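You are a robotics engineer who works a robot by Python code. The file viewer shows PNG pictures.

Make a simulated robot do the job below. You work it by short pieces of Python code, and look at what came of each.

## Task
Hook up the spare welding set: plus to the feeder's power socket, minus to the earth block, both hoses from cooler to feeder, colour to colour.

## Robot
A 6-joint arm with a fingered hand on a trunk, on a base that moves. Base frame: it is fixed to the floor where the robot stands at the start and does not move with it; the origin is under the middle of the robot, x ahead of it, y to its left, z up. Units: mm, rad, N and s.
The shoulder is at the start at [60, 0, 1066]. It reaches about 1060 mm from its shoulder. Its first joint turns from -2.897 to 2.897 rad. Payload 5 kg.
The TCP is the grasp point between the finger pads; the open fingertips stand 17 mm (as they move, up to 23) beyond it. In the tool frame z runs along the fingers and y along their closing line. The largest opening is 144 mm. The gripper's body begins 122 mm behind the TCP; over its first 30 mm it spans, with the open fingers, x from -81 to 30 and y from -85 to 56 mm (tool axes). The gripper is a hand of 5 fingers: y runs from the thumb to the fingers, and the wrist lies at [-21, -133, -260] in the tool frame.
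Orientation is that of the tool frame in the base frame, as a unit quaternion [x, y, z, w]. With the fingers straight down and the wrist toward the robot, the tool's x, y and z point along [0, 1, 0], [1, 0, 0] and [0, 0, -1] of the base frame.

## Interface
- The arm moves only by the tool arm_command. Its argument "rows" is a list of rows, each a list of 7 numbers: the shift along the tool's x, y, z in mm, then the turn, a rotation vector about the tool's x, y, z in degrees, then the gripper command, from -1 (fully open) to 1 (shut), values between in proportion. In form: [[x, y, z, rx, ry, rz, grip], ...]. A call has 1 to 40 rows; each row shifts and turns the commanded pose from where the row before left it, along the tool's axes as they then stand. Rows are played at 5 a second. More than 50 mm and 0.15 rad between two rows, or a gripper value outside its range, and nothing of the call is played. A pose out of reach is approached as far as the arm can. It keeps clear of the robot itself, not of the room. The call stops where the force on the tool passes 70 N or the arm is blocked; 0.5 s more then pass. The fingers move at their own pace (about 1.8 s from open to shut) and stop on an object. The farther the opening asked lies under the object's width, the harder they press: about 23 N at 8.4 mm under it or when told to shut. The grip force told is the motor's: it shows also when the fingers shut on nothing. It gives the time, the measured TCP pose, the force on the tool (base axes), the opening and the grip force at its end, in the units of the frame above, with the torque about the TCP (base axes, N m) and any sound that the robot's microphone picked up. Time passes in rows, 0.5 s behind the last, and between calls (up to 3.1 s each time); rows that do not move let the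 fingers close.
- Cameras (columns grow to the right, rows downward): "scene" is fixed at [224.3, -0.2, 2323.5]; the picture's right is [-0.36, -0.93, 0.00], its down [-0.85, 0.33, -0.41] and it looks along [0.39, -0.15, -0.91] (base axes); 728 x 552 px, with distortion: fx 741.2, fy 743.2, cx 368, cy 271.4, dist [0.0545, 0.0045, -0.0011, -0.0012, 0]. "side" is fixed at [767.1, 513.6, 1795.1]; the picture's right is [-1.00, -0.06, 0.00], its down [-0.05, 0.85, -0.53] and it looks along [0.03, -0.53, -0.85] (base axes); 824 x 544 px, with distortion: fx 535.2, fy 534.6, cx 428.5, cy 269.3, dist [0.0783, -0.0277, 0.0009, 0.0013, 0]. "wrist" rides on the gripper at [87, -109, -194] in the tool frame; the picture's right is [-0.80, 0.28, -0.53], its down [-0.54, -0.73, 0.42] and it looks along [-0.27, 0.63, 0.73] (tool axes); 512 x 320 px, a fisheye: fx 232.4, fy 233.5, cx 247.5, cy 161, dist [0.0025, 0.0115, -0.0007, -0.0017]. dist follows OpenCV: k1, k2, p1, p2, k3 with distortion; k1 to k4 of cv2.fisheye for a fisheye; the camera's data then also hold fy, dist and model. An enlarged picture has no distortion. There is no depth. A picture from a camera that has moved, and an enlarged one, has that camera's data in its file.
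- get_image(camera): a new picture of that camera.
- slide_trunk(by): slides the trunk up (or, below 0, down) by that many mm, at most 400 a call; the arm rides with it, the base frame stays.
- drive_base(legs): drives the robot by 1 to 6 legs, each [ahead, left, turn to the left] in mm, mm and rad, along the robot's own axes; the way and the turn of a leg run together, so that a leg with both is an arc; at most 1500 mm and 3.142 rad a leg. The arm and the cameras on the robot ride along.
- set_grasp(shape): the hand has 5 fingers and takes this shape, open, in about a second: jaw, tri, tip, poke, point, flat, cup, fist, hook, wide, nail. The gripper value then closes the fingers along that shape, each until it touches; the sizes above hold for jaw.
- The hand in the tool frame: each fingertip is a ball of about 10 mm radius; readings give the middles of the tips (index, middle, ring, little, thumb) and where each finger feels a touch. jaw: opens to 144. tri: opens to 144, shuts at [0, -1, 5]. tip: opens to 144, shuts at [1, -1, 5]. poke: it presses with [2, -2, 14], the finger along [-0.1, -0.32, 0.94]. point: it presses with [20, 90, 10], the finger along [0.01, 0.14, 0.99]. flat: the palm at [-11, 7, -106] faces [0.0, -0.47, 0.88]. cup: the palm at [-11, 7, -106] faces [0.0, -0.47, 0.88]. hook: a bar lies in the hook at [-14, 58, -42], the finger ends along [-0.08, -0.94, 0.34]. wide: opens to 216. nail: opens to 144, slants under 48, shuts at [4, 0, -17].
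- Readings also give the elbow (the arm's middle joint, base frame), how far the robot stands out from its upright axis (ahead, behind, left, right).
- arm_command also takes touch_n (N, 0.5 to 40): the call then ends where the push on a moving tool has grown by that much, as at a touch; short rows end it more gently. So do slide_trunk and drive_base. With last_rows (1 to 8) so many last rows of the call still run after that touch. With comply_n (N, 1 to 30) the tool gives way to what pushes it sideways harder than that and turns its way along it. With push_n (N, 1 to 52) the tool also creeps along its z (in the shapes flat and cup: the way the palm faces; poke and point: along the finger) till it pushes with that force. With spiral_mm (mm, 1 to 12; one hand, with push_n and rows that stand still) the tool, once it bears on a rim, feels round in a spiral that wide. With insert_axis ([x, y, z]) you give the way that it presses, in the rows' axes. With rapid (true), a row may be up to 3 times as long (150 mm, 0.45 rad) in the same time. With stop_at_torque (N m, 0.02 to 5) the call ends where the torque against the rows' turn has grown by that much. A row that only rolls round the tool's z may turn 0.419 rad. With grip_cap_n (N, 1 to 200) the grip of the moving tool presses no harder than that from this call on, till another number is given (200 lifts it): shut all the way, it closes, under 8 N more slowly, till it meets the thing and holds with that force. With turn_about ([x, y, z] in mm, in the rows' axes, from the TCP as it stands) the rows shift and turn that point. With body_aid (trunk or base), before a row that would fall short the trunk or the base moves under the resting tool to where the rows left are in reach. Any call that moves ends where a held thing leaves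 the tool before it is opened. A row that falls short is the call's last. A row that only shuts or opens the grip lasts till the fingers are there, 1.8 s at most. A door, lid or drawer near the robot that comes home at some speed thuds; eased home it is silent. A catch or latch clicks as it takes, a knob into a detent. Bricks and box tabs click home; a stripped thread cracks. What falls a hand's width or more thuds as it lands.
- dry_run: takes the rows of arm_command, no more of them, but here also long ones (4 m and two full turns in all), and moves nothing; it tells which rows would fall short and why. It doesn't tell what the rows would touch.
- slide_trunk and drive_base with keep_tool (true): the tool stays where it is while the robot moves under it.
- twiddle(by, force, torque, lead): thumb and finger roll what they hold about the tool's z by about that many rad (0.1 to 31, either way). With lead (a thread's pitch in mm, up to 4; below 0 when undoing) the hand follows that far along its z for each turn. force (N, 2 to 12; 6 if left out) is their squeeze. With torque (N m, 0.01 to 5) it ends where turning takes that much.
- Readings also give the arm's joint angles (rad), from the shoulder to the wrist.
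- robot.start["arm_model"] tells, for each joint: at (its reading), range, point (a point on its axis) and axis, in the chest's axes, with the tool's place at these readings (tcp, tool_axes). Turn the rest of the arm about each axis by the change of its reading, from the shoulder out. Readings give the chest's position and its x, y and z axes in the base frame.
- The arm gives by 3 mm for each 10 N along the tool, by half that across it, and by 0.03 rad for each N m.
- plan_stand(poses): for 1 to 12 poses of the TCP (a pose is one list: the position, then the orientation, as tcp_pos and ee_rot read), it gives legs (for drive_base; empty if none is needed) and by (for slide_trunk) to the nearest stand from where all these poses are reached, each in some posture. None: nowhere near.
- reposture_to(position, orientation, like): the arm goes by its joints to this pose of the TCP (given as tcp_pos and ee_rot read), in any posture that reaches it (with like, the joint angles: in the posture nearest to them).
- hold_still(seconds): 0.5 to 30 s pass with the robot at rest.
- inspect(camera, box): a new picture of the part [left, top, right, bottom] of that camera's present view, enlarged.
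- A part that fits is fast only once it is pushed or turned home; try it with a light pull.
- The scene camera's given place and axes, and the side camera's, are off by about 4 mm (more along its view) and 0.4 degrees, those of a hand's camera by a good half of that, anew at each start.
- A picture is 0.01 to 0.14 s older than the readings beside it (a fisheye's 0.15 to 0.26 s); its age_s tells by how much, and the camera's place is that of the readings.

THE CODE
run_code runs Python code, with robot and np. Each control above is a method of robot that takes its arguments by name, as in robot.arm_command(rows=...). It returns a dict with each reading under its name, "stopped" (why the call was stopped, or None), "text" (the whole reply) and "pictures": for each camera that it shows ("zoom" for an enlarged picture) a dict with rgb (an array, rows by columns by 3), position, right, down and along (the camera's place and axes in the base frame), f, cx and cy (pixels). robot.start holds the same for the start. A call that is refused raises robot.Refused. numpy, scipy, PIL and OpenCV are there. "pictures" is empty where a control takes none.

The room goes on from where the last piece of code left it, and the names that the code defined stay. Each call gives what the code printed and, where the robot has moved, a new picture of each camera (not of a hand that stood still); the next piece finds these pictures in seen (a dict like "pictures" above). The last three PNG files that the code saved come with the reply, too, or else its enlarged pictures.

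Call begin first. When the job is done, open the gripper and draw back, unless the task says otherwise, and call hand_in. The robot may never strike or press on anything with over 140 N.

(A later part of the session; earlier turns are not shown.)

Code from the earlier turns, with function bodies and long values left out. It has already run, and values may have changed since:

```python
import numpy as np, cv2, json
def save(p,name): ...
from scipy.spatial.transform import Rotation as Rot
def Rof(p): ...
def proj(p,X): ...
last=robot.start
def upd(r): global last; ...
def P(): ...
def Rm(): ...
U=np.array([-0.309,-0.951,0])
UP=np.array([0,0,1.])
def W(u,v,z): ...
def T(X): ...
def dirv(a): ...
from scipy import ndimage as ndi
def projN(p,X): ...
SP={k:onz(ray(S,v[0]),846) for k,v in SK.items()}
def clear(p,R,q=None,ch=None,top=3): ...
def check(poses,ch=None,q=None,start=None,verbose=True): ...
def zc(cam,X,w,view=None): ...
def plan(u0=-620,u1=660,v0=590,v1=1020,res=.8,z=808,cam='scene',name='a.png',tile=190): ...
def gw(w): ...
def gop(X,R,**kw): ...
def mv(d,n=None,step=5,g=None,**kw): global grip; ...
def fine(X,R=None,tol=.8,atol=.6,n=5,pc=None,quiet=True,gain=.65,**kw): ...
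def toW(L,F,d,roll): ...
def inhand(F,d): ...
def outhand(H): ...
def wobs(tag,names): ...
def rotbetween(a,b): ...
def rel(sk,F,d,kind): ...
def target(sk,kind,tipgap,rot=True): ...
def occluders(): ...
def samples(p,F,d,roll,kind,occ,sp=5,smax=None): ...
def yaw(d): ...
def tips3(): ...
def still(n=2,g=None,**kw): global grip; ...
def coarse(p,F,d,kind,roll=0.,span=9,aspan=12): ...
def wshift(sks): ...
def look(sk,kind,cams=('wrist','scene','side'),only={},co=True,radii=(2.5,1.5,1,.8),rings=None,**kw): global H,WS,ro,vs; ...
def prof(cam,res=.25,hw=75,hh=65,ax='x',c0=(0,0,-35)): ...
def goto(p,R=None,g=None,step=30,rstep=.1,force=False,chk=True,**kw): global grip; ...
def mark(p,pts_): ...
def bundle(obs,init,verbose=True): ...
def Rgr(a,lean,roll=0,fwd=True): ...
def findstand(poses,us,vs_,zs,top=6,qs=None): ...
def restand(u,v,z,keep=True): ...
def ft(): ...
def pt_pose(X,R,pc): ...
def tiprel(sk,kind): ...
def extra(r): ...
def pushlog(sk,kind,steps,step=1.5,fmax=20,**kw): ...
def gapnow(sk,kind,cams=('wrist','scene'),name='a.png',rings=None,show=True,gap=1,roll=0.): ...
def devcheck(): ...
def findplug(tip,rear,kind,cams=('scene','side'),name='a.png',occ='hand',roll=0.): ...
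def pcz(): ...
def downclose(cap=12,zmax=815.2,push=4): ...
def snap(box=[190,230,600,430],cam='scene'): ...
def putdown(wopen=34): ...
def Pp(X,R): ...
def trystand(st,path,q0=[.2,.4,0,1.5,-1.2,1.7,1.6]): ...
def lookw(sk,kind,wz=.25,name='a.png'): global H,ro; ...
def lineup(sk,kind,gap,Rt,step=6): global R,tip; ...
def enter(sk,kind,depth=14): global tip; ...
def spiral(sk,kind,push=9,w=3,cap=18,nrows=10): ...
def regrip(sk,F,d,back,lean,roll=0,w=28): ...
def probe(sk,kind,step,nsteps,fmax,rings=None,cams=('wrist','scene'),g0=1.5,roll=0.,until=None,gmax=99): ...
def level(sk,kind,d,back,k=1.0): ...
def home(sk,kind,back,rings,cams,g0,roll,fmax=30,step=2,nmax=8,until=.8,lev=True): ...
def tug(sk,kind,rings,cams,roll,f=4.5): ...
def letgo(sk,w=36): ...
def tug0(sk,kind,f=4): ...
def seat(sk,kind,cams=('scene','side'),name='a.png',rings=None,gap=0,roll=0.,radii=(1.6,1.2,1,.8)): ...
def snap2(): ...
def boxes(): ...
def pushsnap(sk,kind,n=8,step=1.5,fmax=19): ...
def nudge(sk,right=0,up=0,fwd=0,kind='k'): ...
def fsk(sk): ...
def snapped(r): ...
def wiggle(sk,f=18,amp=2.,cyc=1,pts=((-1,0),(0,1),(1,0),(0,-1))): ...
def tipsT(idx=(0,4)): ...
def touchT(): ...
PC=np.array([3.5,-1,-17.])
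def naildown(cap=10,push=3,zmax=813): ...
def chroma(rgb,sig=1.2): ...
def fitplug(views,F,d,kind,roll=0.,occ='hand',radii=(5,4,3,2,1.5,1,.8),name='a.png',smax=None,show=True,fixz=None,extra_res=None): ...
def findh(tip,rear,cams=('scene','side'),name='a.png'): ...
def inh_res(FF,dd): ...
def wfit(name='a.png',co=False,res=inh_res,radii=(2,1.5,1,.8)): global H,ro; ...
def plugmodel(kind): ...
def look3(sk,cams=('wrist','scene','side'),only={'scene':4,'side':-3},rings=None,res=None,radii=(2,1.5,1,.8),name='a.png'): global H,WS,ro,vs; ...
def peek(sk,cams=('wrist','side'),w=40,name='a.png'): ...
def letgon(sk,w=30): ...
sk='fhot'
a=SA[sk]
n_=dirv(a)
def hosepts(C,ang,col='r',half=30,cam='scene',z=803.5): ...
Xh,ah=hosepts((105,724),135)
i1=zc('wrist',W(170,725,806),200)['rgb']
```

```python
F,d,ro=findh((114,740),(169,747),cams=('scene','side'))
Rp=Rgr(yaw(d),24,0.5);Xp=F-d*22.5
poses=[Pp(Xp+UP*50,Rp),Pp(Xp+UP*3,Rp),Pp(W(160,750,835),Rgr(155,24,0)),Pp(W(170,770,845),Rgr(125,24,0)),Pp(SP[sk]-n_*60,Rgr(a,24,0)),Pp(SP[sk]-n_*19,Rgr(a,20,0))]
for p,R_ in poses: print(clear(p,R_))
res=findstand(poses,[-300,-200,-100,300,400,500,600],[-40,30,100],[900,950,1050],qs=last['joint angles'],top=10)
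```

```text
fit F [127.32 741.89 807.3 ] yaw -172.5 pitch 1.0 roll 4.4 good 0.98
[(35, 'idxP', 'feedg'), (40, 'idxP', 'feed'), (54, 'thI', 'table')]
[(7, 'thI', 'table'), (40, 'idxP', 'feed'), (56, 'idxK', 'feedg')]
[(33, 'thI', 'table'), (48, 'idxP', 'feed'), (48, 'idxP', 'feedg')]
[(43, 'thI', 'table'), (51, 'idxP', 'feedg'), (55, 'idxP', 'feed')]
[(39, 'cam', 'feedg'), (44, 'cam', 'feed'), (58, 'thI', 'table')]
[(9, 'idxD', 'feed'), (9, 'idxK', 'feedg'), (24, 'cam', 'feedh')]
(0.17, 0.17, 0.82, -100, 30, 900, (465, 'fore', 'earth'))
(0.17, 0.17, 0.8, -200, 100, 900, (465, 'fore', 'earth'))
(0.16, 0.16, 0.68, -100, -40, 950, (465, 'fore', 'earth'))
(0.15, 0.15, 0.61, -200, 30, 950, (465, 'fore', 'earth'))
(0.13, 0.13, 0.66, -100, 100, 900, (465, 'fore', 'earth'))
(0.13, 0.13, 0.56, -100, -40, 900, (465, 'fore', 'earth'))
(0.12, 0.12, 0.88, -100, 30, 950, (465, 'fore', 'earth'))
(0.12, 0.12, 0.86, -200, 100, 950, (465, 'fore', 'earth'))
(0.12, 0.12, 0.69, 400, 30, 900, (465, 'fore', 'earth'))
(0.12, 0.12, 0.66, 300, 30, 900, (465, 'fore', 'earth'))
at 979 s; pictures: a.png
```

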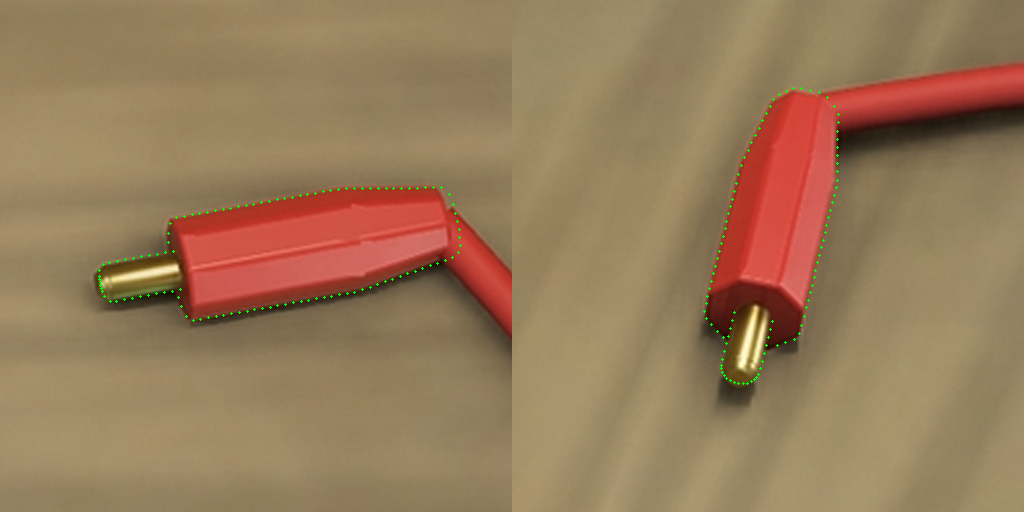

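```python
poses=[Pp(Xp+UP*50,Rp),Pp(Xp+UP*3,Rp),Pp(Xp+UP*30,Rgr(187,5,0)),Pp(W(160,750,845),Rgr(155,0,0)),Pp(W(170,750,845),Rgr(120,5,0)),Pp(SP[sk]-n_*70,Rgr(a,22,0)),Pp(SP[sk]-n_*19,Rgr(a,20,0))]
for p,R_ in poses: print(clear(p,R_))
res=findstand(poses,[-200,-100,0,100,200,300,400],[-40,30,100],[880,950],qs=last['joint angles'],top=10)
for st in [r_[3:6] for r_ in res[:2]]: trystand(st,poses,q0=last['joint angles'])
```

```text
[(35, 'idxP', 'feedg'), (40, 'idxP', 'feed'), (54, 'thI', 'table')]
[(7, 'thI', 'table'), (40, 'idxP', 'feed'), (56, 'idxK', 'feedg')]
[(35, 'idxD', 'table'), (40, 'idxP', 'feedg'), (41, 'idxP', 'feed')]
[(38, 'idxP', 'feedg'), (41, 'idxP', 'feed'), (43, 'idxD', 'table')]
[(43, 'idxD', 'table'), (65, 'idxP', 'feedg'), (69, 'idxP', 'feed')]
[(41, 'cam', 'feedg'), (46, 'cam', 'feed'), (58, 'thI', 'table')]
[(9, 'idxD', 'feed'), (9, 'idxK', 'feedg'), (24, 'cam', 'feedh')]
(0.26, 0.26, 0.74, 0, 30, 880, (465, 'fore', 'earth'))
(0.25, 0.25, 0.83, -100, 30, 880, (465, 'fore', 'earth'))
(0.25, 0.25, 0.69, 100, 30, 880, (465, 'fore', 'earth'))
(0.24, 0.24, 0.79, -200, 100, 880, (464, 'fore', 'earth'))
(0.24, 0.24, 0.68, 200, 30, 880, (465, 'fore', 'earth'))
(0.24, 0.24, 0.65, -100, 100, 880, (465, 'fore', 'earth'))
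(0.23, 0.23, 0.7, 300, 30, 880, (465, 'fore', 'earth'))
(0.23, 0.23, 0.56, 0, 100, 880, (465, 'fore', 'earth'))
(0.22, 0.22, 0.89, -100, 30, 950, (465, 'fore', 'earth'))
(0.22, 0.22, 0.5, 100, 100, 880, (465, 'fore', 'earth'))
(0, 30, 880)
  to [146. 745. 840.] smin 0.32 marg 0.95 err 0.1 (35, 'idxP', 'feedg') [ 0.82  0.55  0.    1.34  0.47  1.22 -1.19]
  to [146. 745. 793.] smin 0.32 marg 0.99 err 0.0 (7, 'thI', 'table') [ 0.82  0.59  0.    1.4   0.54  1.15 -1.25]
  to [151. 746. 820.] smin 0.31 marg 0.83 err 0.1 (22, 'thI', 'table') [ 0.71  0.43  0.    1.51  0.34  0.87 -1.06]
  to [164. 749. 828.] smin 0.26 marg 0.74 err 0.0 (37, 'idxP', 'feedg') [ 0.57  0.34  0.    1.6  -0.36  0.66  0.13]
  to [172. 749. 828.] smin 0.27 marg 0.74 err 0.1 (43, 'idxD', 'table') [ 0.47  0.38  0.    1.55 -0.87  0.94  1.  ]
  to [183. 797. 843.] smin 0.30 marg 0.80 err 0.0 (41, 'cam', 'feedg') [ 0.43  0.45  0.    1.47 -1.04  1.01  1.63]
  to [179. 847. 843.] smin 0.27 marg 1.02 err 0.1 (9, 'idxD', 'feed') [ 0.41  0.62  0.    1.2  -1.02  1.15  1.49]
(-100, 30, 880)
  to [146. 745. 840.] smin 0.26 marg 1.01 err 0.1 (35, 'idxP', 'feedg') [ 0.95  0.74  0.    1.05  0.37  1.43 -1.28]
  to [146. 745. 793.] smin 0.27 marg 1.08 err 0.0 (7, 'thI', 'table') [ 0.95  0.76  0.    1.12  0.43  1.35 -1.32]
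  to [151. 746. 820.] smin 0.29 marg 0.96 err 0.0 (22, 'thI', 'table') [ 0.86  0.56  0.    1.3   0.32  1.03 -1.22]
  to [164. 749. 828.] smin 0.28 marg 0.84 err 0.2 (37, 'idxP', 'feedg') [ 0.73  0.44  0.    1.46 -0.18  0.69 -0.17]
  to [172. 749. 828.] smin 0.28 marg 0.83 err 0.1 (43, 'idxD', 'table') [ 0.64  0.45  0.    1.45 -0.75  0.87  0.81]
  to [183. 797. 843.] smin 0.28 marg 0.87 err 0.0 (41, 'cam', 'feedg') [ 0.6   0.51  0.    1.38 -0.94  0.92  1.48]
  to [179. 847. 843.] smin 0.25 marg 1.06 err 0.1 (9, 'idxD', 'feed') [ 0.57  0.69  0.    1.1  -0.93  1.08  1.35]
at 979 s; pictures: none, as the robot has not moved
```

```python
p2=[Pp(Xp+UP*50,Rp),Pp(Xp+UP*3,Rp),Pp(Xp+UP*25,Rgr(185,18,0)),Pp(W(160,750,838),Rgr(155,14,0)),Pp(W(170,755,845),Rgr(120,16,0)),Pp(SP[sk]-n_*70,Rgr(a,22,0)),Pp(SP[sk]-n_*19,Rgr(a,20,0))]
trystand((40,30,860),p2,q0=last['joint angles'])
gop(W(250,690,930),Rgr(150,0,0),step=25)
restand(40,30,860,keep=True)
path=[Pp(W(200,710,900),Rgr(180,8,0)),Pp(Xp+UP*45,Rp)];print(check(path))
for p,R_ in path: goto(p,R_,step=25,g=gw(30))
fine(Xp+UP*22,Rp,n=3);upd(robot.hold_still(seconds=.5))
v=zc('wrist',F-d*15,100)
F2,d2,ro2=fitplug([v],F,d,'h',roll=ro,radii=(3,2,1.5,1,.8),fixz=807.5)
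print(T(F2-F),tipsT(),T(F2-d2*22.5))
```

```text
(40, 30, 860)
  to [146. 745. 840.] smin 0.33 marg 0.88 err 0.1 (35, 'idxP', 'feedg') [ 0.76  0.48  0.    1.39  0.47  1.19 -1.13]
  to [146. 745. 793.] smin 0.33 marg 0.92 err 0.0 (7, 'thI', 'table') [ 0.76  0.52  0.    1.46  0.55  1.11 -1.19]
  to [148. 746. 815.] smin 0.32 marg 0.84 err 0.0 (30, 'thI', 'table') [ 0.72  0.44  0.    1.49  0.46  1.01 -1.06]
  to [160. 751. 821.] smin 0.24 marg 0.69 err 0.1 (32, 'idxD', 'table') [ 0.6   0.29  0.    1.68  0.07  0.59 -0.09]
  to [170. 757. 828.] smin 0.22 marg 0.66 err 0.2 (38, 'idxD', 'table') [ 0.45  0.28  0.    1.68 -0.78  0.76  1.17]
  to [183. 797. 843.] smin 0.29 marg 0.72 err 0.1 (41, 'cam', 'feedg') [ 0.37  0.43  0.    1.46 -1.06  1.1   1.63]
  to [179. 847. 843.] smin 0.27 marg 1.00 err 0.1 (9, 'idxD', 'feed') [ 0.35  0.6   0.    1.18 -1.05  1.23  1.49]
at [254.46 687.87 914.5 ] err [ 0.96 -1.17  1.5 ] aerr [-0.11 -0.23 -0.06] F [-1.73  1.12  0.3 ] w 30.4 gf 0.1
trunk None
base None
chest [ 36.2   32.58 860.7 ] tcp [252.5  687.12 914.  ] [ 0.69  0.16  0.    1.57 -0.36  0.9  -0.04]
  to [201. 711. 883.] smin 0.33 marg 0.58 err 0.2 (74, 'idxP', 'feedg') [ 0.76  0.28  0.    1.51  0.24  1.   -0.92]
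  to [146. 745. 835.] smin 0.33 marg 0.78 err 0.0 (35, 'idxP', 'feedg') [ 0.77  0.49  0.    1.4   0.48  1.18 -1.14]
True
at [201.36 711.51 883.8 ] err [0.28 0.6  1.12] aerr [0.11 0.14 0.06] F [-0.82 -0.37 -0.3 ] w 30.4 gf 0.1
at [143.97 745.12 833.3 ] err [-1.82 -0.37 -1.67] aerr [-0.08 -0.31  0.03] F [0.6  0.41 0.7 ] w 30.4 gf 0.1
fine: err [-0.36  0.13  0.35] aerr [-0.07 -0.2  -0.23] F [ 1.51 -0.45 -0.3 ] n 1
fit F [126.14 743.63 807.48] yaw -172.5 pitch -0.1 roll 9.6 good 0.99
[-1.18  1.74  0.18] [array([145.5, 772.3, 828.3]), array([153.2, 720.1, 829.5])] [148.45 746.57 807.53]
at 994 s; pictures: scene, wrist, side, a.png
```

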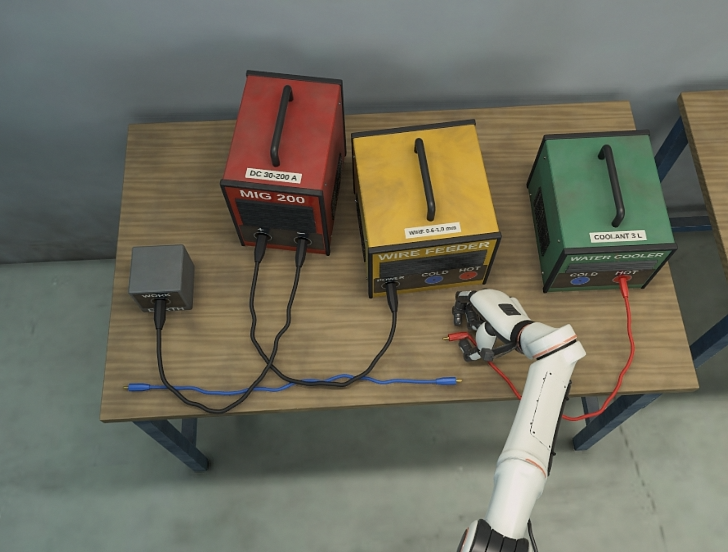

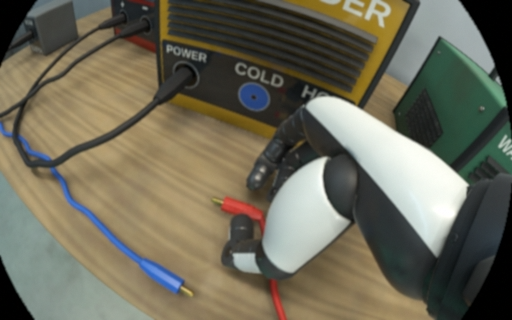

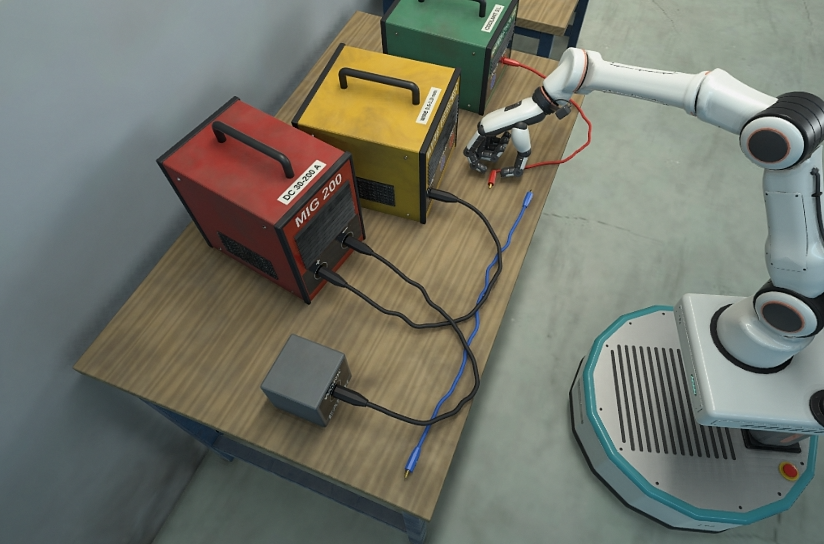

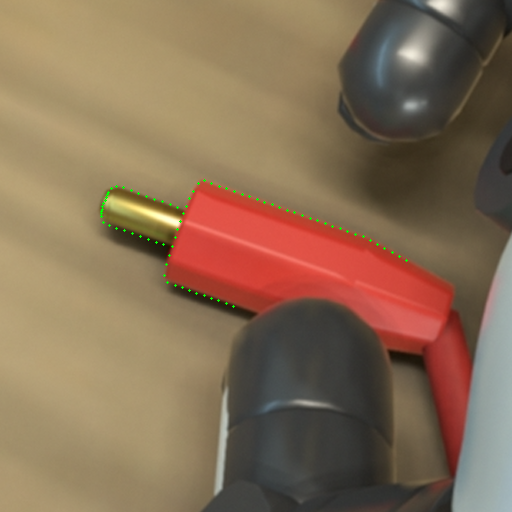

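```python
F,d,ro=F2,d2,ro2
if naildown(cap=12):
    H=inhand(F,d);print(H)
    mv(UP*15,step=3);ft();wfit(co=True)
```

```text
at [147.52 745.85 794.8 ] F [0.32 0.31 0.2 ] w 30.5 gf 0.1 stop stopped in row 12: the force on the tool changed by as much as was asked; the commanded pose now lies on the row's line, as far along as the tool got
[array([147.7, 771.1, 811.1]), array([156. , 720.4, 812.3])] [(4, array([154.8, 729.1, 800.1]), [-2.5, -17.5, -7.0])]
pinch z 811.6 [array([147.4, 771.2, 810.9]), array([155.7, 720.5, 812.1])]
[array([148. , 757.3, 810.4]), array([153.9, 727.2, 811.8])] [(0, array([149.5, 750. , 810. ]), [4.2, 4.6, -16.3]), (4, array([153. , 732.8, 806.8]), [1.8, -12.9, -14.0])] None w 9.7 gf 12.3
(array([25.09,  1.34, -4.24]), array([ 0.91, -0.  ,  0.41]))
at [145.53 746.15 807.2 ] F [-0.   -0.32 -0.3 ] w 8.3 gf 5.1 stop None
   tips [[4.8, 12.1, -16.4], [-12.1, -3.8, -82.0], [2.5, -18.5, -18.7]] touch [[4.0, 5.2, -15.0], [2.1, -9.6, -16.2]] w 8.3 gf 5.1 F [-0.   -0.32 -0.3 ] t 1000.7
fit F [127.12 740.79 823.6 ] yaw -171.8 pitch 0.5 roll 49.6 good 0.97
  H [24.07 -2.88 -7.27] yaw/pitch in hand [-0.85 23.43] pinch back 22.8 axis off pinch [-0.51  0.66  1.21] gf 5.4
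at 1001 s; pictures: scene, wrist, side, a.png
```

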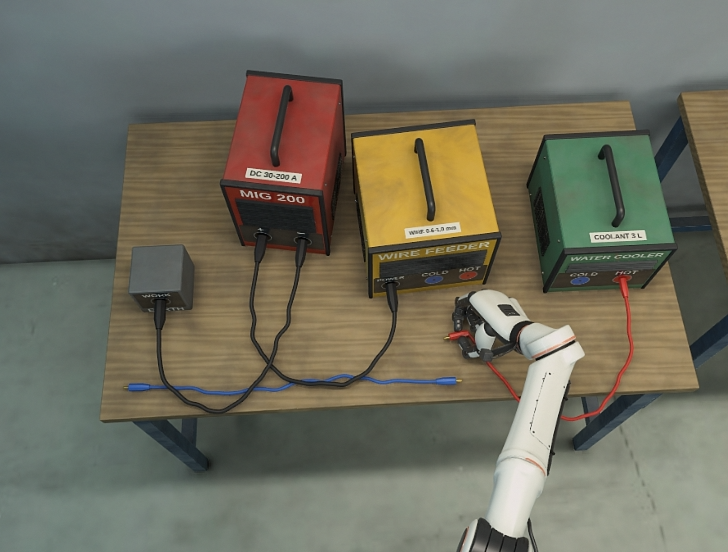

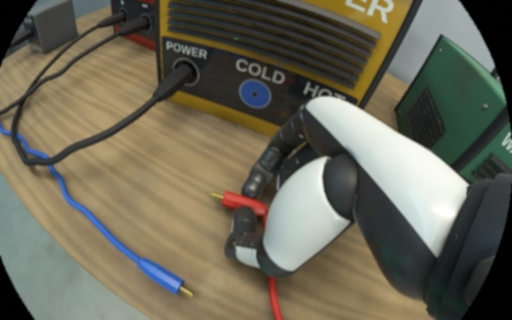

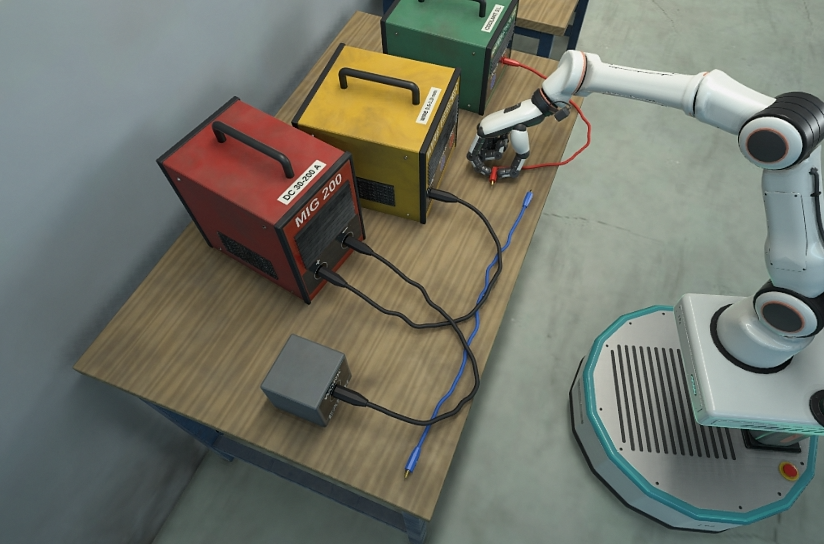

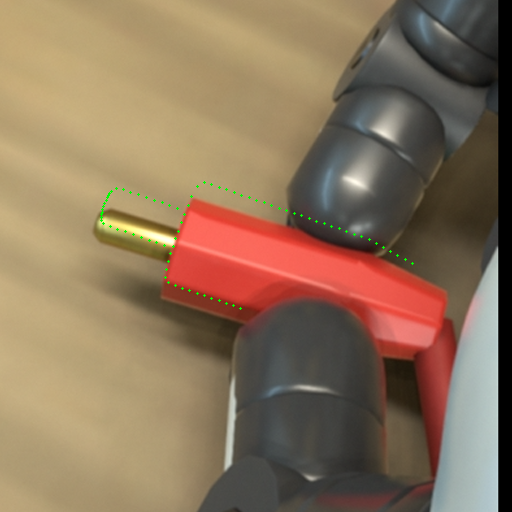

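```python
_coarse0=coarse
def coarse(p,F,d,kind,roll=0.,span=9,aspan=12):
    if kind=='k': return _coarse0(p,F,d,kind,roll,span,aspan)
    occ=occluders();ic=chroma(p['rgb'],2.)[...,:2];im=ndi.gaussian_filter(np.sqrt(p['rgb'].astype(np.float32)),(2,2,0));G=[np.gradient(I,axis=(0,1)) for I in (ic,im)]
    mmpx=np.linalg.norm(F-p['position'])/p['f'];r=(F-p['position']);r/=np.linalg.norm(r);best=(-1,)
    Rp_=Rof(p);a1=Rp_[0]-r*(Rp_[0]@r);a1/=np.linalg.norm(a1);a2=np.cross(r,a1)
    J=np.array([proj(p,F+a1)-proj(p,F),proj(p,F+a2)-proj(p,F)])
    g=np.arange(-span,span+.1,.4);sh=np.array(np.meshgrid(g,g)).reshape(2,-1).T
    for an in np.arange(-aspan,aspan+.1,2):
        dd=Rot.from_rotvec(r*np.radians(an)).apply(d);o=samples(p,F,dd,roll,kind,occ,sp=1./mmpx);o=o[o[:,0]>-14]
        q=projN(p,toW(o[:,:3],F,dd,roll))[None]+(sh@J)[:,None];xi=np.clip(q[...,0].round().astype(int),0,im.shape[1]-1);yi=np.clip(q[...,1].round().astype(int),0,im.shape[0]-1)
        ss=[np.minimum(np.linalg.norm(gx[yi,xi]*o[None,:,3:4]+gy[yi,xi]*o[None,:,4:5],axis=2),.6) for gy,gx in G]
        s=np.where(o[None,:,0]>.3,ss[1]*.6,ss[0]).mean(1);k=s.argmax()
        if s[k]>best[0]: best=(s[k],F+a1*sh[k,0]+a2*sh[k,1],dd)
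    return best[1],best[2]
ro=0.;H=(np.array([23.5,-2.5,-4.]),np.array([np.cos(.41),0,np.sin(.41)]))
wfit(co=True,name='b.png')
path=[Pp(W(155,748,832),Rgr(180,18,0)),Pp(W(162,750,836),Rgr(155,15,0)),Pp(W(172,757,842),Rgr(122,17,0)),Pp(SP[sk]-n_*70-UP*8,Rgr(a,24,0))]
print(check(path))
for p,R_ in path: goto(p,R_,step=7,rstep=.06);ft()
wfit(co=True);tiprel(sk,'h')
save(np.hstack([cv2.resize(zc(c_,P()+Rm()@H[0],120)['rgb'],(640,480)) for c_ in ('scene','side')]),'c.png')
```

```text
fit F [127.15 740.22 819.37] yaw -170.5 pitch -2.4 roll -8.2 good 1.00
  H [22.39 -3.48 -3.39] yaw/pitch in hand [-2.23 26.31] pinch back 23.1 axis off pinch [-1.92  0.61  3.94] gf 6.1
  to [153. 749. 815.] smin 0.32 marg 0.82 err 0.1 (30, 'thI', 'table') [ 0.73  0.42  0.    1.52  0.46  0.94 -0.97]
  to [161. 751. 819.] smin 0.23 marg 0.69 err 0.0 (32, 'idxD', 'table') [ 0.63  0.29  0.    1.69  0.13  0.59 -0.14]
  to [172. 759. 825.] smin 0.22 marg 0.66 err 0.0 (36, 'thI', 'table') [ 0.48  0.27  0.    1.7  -0.73  0.69  1.13]
  to [183. 797. 835.] smin 0.28 marg 0.70 err 0.2 (43, 'thI', 'table') [ 0.38  0.41  0.    1.52 -1.07  1.03  1.71]
True
at [152.92 749.29 815.1 ] err [-0.14  0.38  0.35] aerr [-0.27  0.26 -0.1 ] F [-0.51 -0.06 -0.9 ] w 8.8 gf 5.5
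   tips [[5.2, 13.1, -15.6], [-11.8, -2.9, -82.5], [2.5, -18.5, -18.7]] touch [[4.0, 5.0, -15.6], [3.2, -10.0, -16.5]] w 8.8 gf 5.5 F [-0.51 -0.06 -0.9 ] t 1002.8
at [162.45 750.7  819.3 ] err [ 0.97 -0.55  0.63] aerr [ 0.03 -0.15  0.07] F [-0.2  -1.01  0.2 ] w 7.7 gf 6.1
   tips [[5.2, 11.6, -16.2], [-11.8, -2.9, -82.5], [3.1, -17.9, -17.9]] touch [[4.3, 5.4, -14.7], [2.5, -10.9, -16.8]] w 7.7 gf 6.1 F [-0.2  -1.01  0.2 ] t 1005.0
at [171.84 758.69 823.4 ] err [-0.13 -0.12 -1.32] aerr [ 0.19 -0.3   0.01] F [ 0.75 -0.7  -0.9 ] w 7.7 gf 5.3
   tips [[5.2, 11.6, -16.2], [-11.8, -2.9, -82.5], [3.1, -17.9, -17.9]] touch [[3.5, 4.1, -15.3], [1.1, -9.1, -15.5]] w 7.7 gf 5.3 F [ 0.75 -0.7  -0.9 ] t 1007.5
at [183.32 796.49 835.9 ] err [ 0.56 -0.7   0.87] aerr [0.05 0.09 0.09] F [-0.15  0.48  0.4 ] w 5.4 gf 5.1
   tips [[5.9, 10.8, -15.2], [-11.8, -2.9, -82.5], [3.8, -17.5, -17.6]] touch [[2.2, 3.6, -12.3], [2.3, -9.6, -11.2]] w 5.4 gf 5.1 F [-0.15  0.48  0.4 ] t 1009.9
fit F [178.9  819.07 845.97] yaw 94.7 pitch 2.8 roll -26.5 good 0.96
  H [24.88 -2.47  0.19] yaw/pitch in hand [-0.28 21.26] pinch back 24.7 axis off pinch [-2.97  1.    7.64] gf 5.0
  tip right -1.3 up -13.4 ahead -31.7 | face right -1.2 up -14.0 ahead -44.2 | dir right -0.4 up 2.8 deg
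at 1010 s; pictures: scene, wrist, side, b.png, a.png, c.png
```

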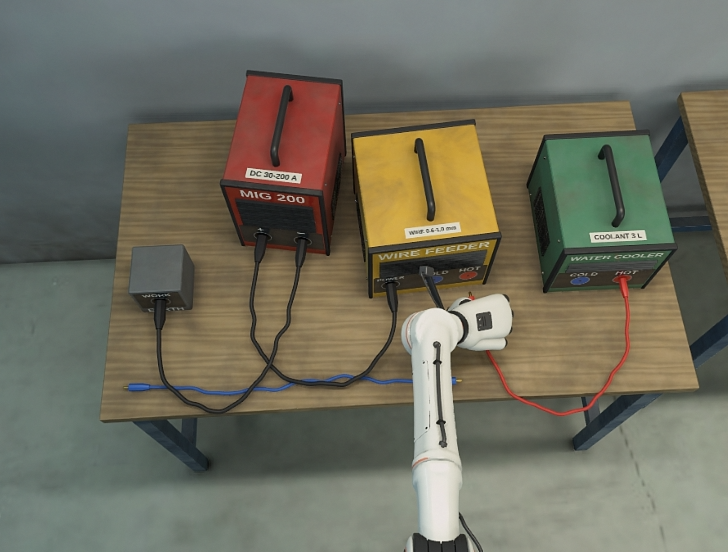

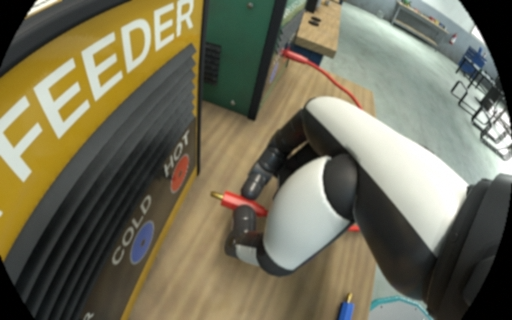

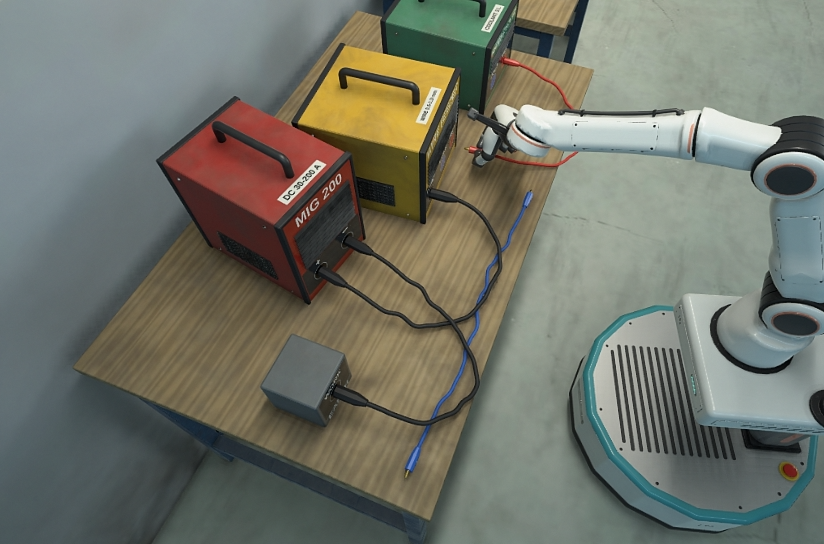

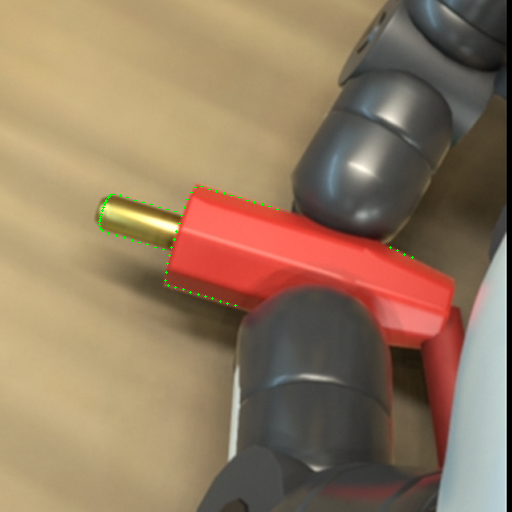

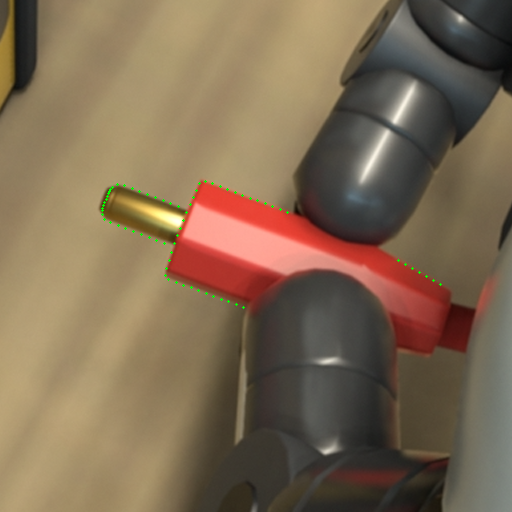

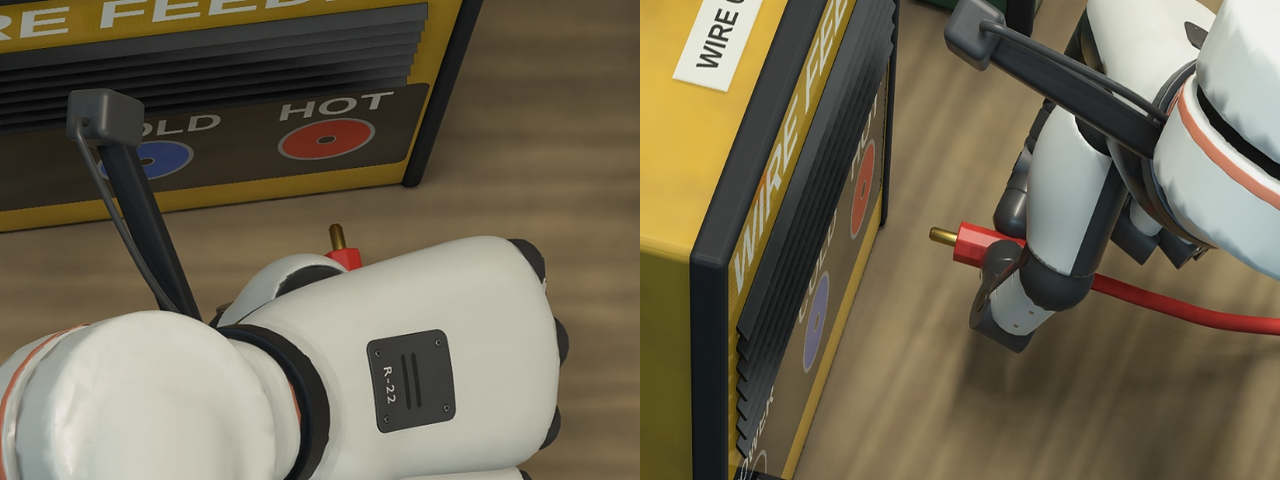

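```python
look3(sk,rings=['fhot','fcold'],radii=(3,2,1.5,1,.8),only={'scene':-1,'side':-5},name='b.png')
R=rotbetween(Rm()@H[1],n_)@Rm();tip=H[0]+H[1]*12.5
print(clear(pt_pose(SP[sk],R,H[0]),R,top=4))
goto(pt_pose(SP[sk]-n_*18,R,tip),R,step=4,rstep=.03);fine(SP[sk]-n_*12,R,pc=tip,n=3);ft();H3=H
look3(sk,rings=['fhot'],only={'scene':4,'side':-5})
```

```text
wshift [ 0.61 -1.73 -0.37] ['fhot']
fit F [179.02 817.29 846.59] yaw 95.5 pitch 4.0 roll -24.3 good 0.95
  H [25.36 -3.01 -0.78] [-1.05 19.81]
  tip right -1.5 up -12.5 ahead -33.5 | face right -1.2 up -13.4 ahead -46.0 | dir right -1.2 up 4.0 deg
[(16, 'idxK', 'feedg'), (17, 'idxD', 'feed'), (27, 'cam', 'feedh'), (66, 'idxD', 'table')]
at [183.17 810.85 850.8 ] err [-0.22  1.44  0.15] aerr [ 0.03 -0.03  0.19] F [ 0.13  0.25 -0.6 ] w 5.5 gf 5.0
fine: err [0.08 0.66 0.74] aerr [ 0.16 -0.12  0.17] F [ 0.25 -0.76  0.6 ] n 2
   tips [[5.9, 10.8, -15.2], [-11.8, -2.9, -82.5], [3.8, -17.5, -17.6]] touch [[4.6, 4.0, -12.9], [4.6, -8.7, -10.9]] w 5.5 gf 5.2 F [ 0.25 -0.76  0.6 ] t 1013.8
  wshift [-0.73 -0.8  -0.54] ['fhot']
fit F [179.78 836.34 861.41] yaw 93.8 pitch 0.1 roll -26.1 good 0.95
  H [23.59 -1.41 -2.65] [-0.37 19.89]
  tip right 1.1 up 1.4 ahead -14.5 | face right 1.0 up 1.4 ahead -27.0 | dir right 0.5 up 0.1 deg
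at 1014 s; pictures: scene, wrist, side, b.png, a.png
```

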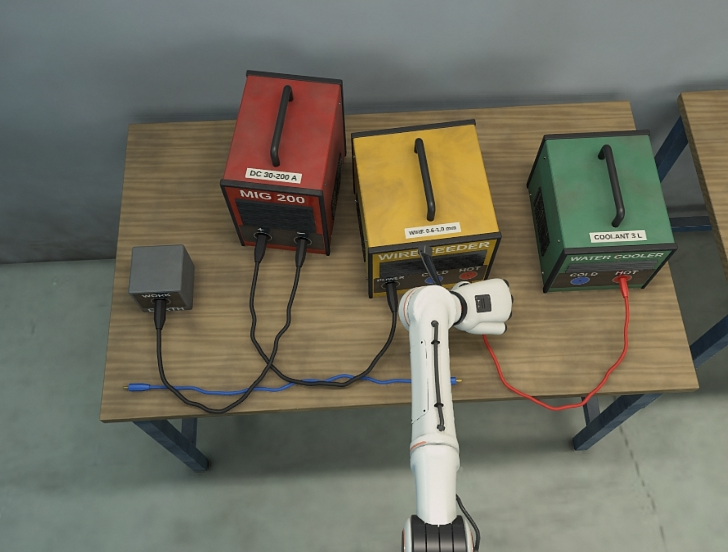

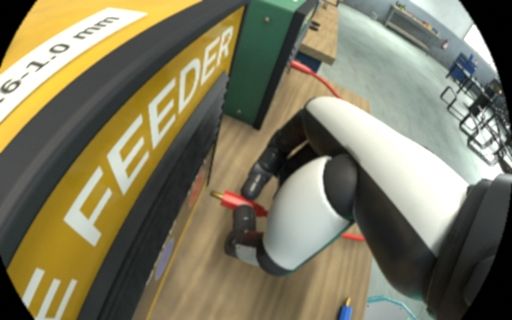

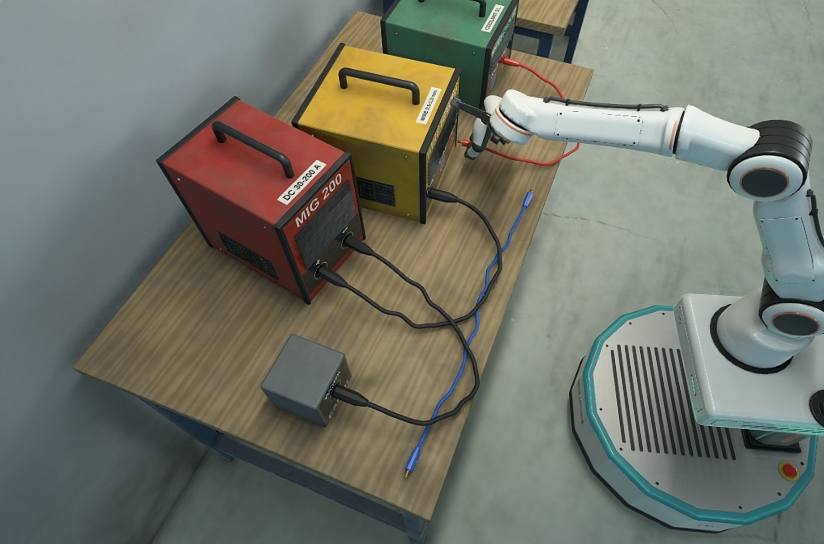

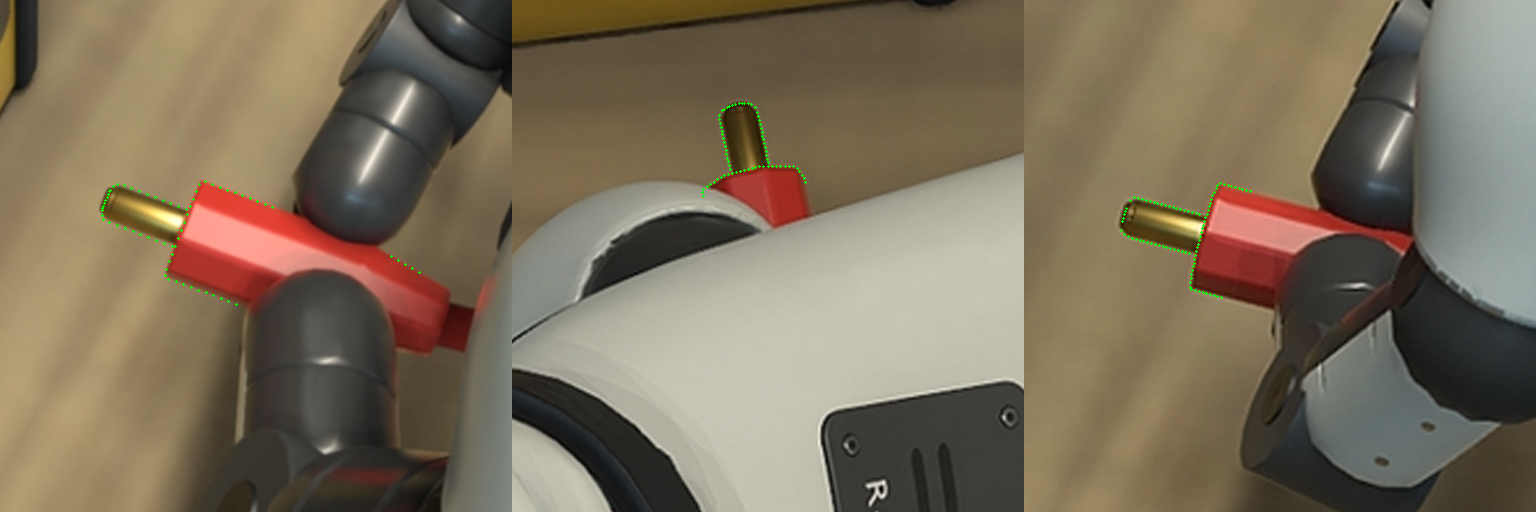

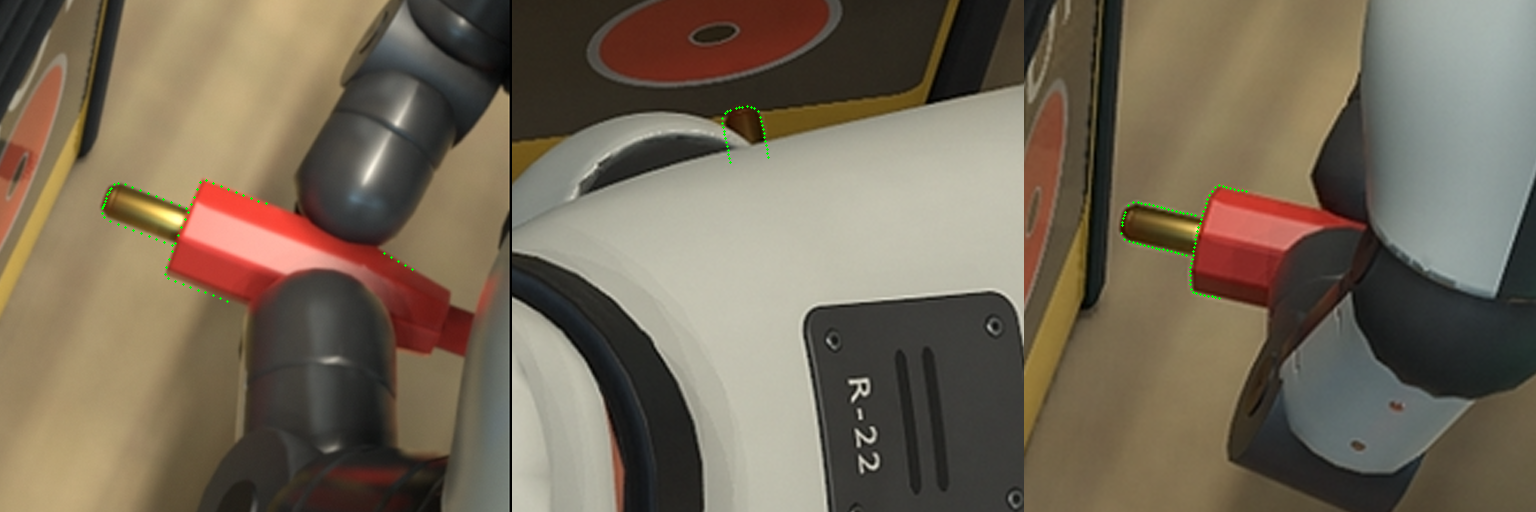

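```python
e_=dirv(a-90)
mv(-e_*1.1-UP*1.4+n_*11.3,step=1.5,touch_n=3)
upd(robot.hold_still(seconds=.5));tiprel(sk,'h');peek(sk,cams=('wrist','scene','side'))
```

```text
at [178.84 827.1  850.4 ] F [-0.   -0.63 -0.1 ] w 5.5 gf 6.4 stop None
  tip right -1.5 up 1.2 ahead -2.5 | face right -1.6 up 1.2 ahead -14.9 | dir right 0.5 up 0.1 deg
at 1017 s; pictures: scene, wrist, side, a.png
```

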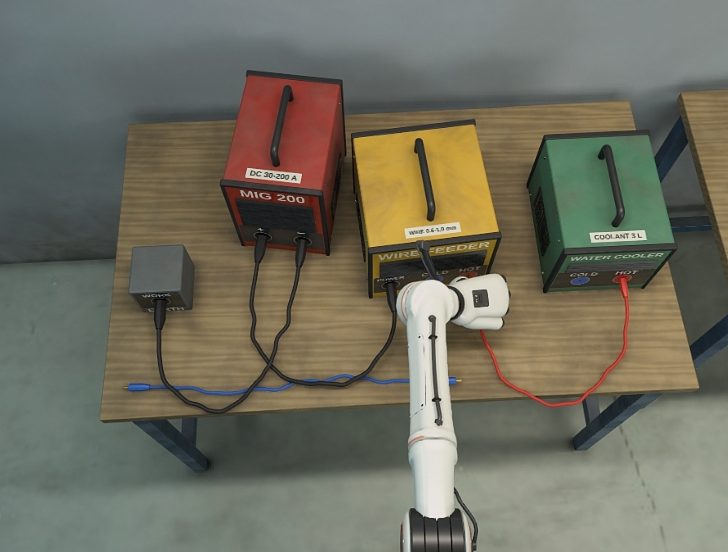

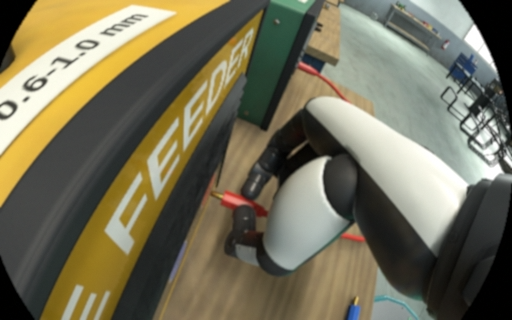

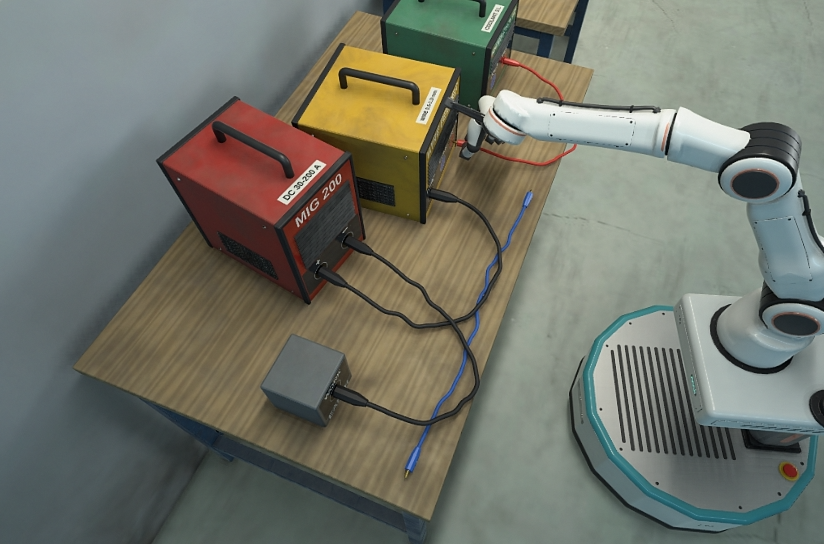

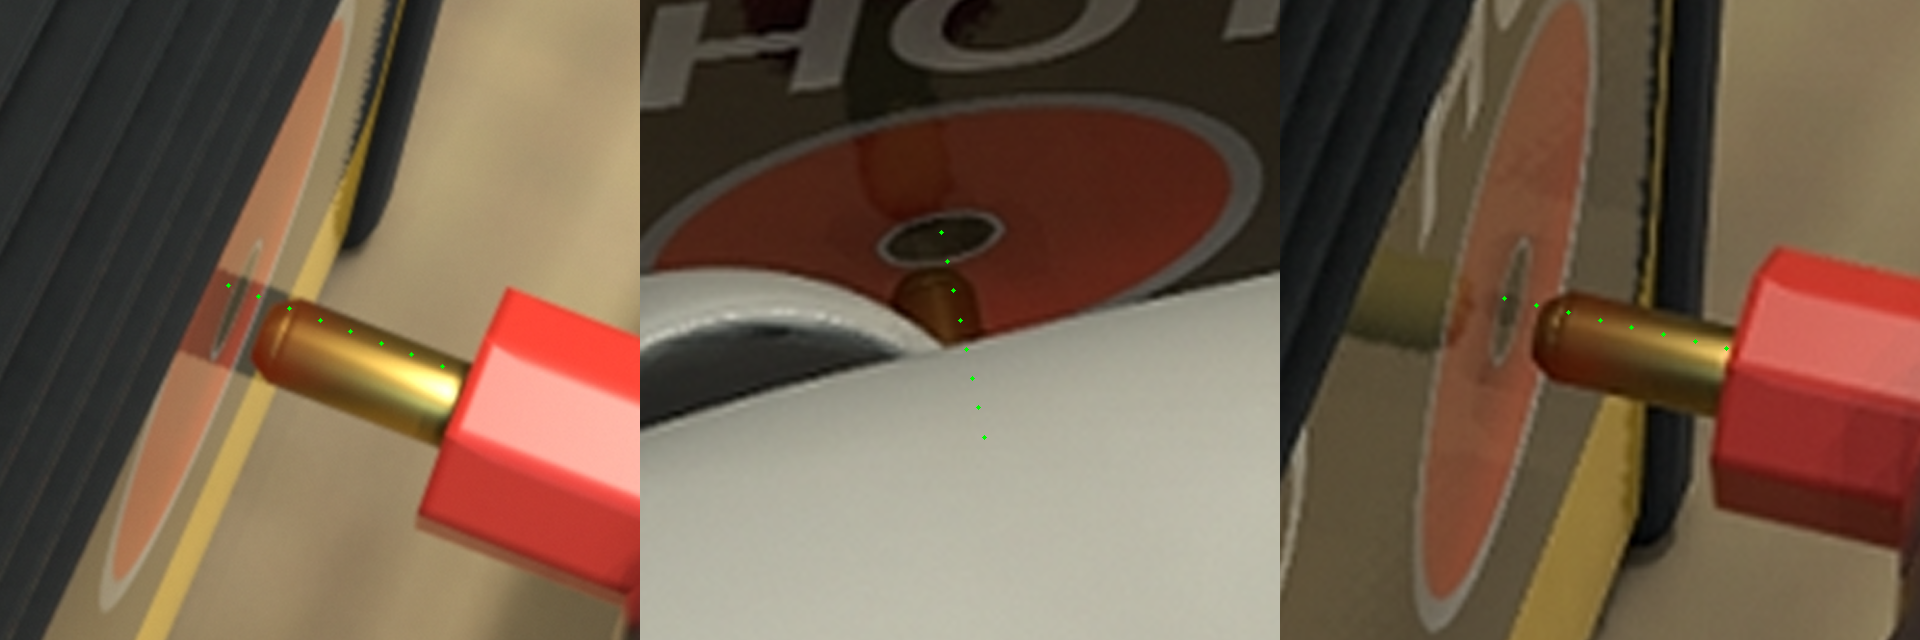

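```python
mv(e_*1.3+UP*.7+n_*.5,step=.8)
upd(robot.hold_still(seconds=.5));peek(sk,cams=('wrist','scene','side'),name='b.png')
r=mv(n_*9,step=.8,touch_n=2.5);tiprel(sk,'h');print(extra(r));ft()
upd(robot.hold_still(seconds=.5));peek(sk,cams=('wrist','scene','side'))
```

```text
at [181.33 826.86 850.3 ] F [ 0.73  0.03 -0.3 ] w 5.5 gf 5.3 stop None
at [180.82 833.63 850.4 ] F [-0.63  0.    0.9 ] w 5.5 gf 9.6 stop stopped in row 10: the force on the tool changed by as much as was asked; the commanded pose now lies on the row's line, as far along as the tool got
  tip right 0.8 up 1.0 ahead 4.0 | face right 0.7 up 1.0 ahead -8.5 | dir right 0.4 up 0.1 deg
["stopped in row 10: the force on the tool changed by as much as was asked; the commanded pose now lies on the row's line, as far along as the tool got"]
   tips [[5.9, 10.8, -15.2], [-11.9, -3.2, -84.6], [2.8, -16.8, -17.3]] touch [[2.2, 3.7, -12.1], [4.0, -8.7, -10.3]] w 5.5 gf 9.6 F [-0.63  0.    0.9 ] t 1020.7
at 1021 s; pictures: scene, wrist, side, b.png, a.png
```

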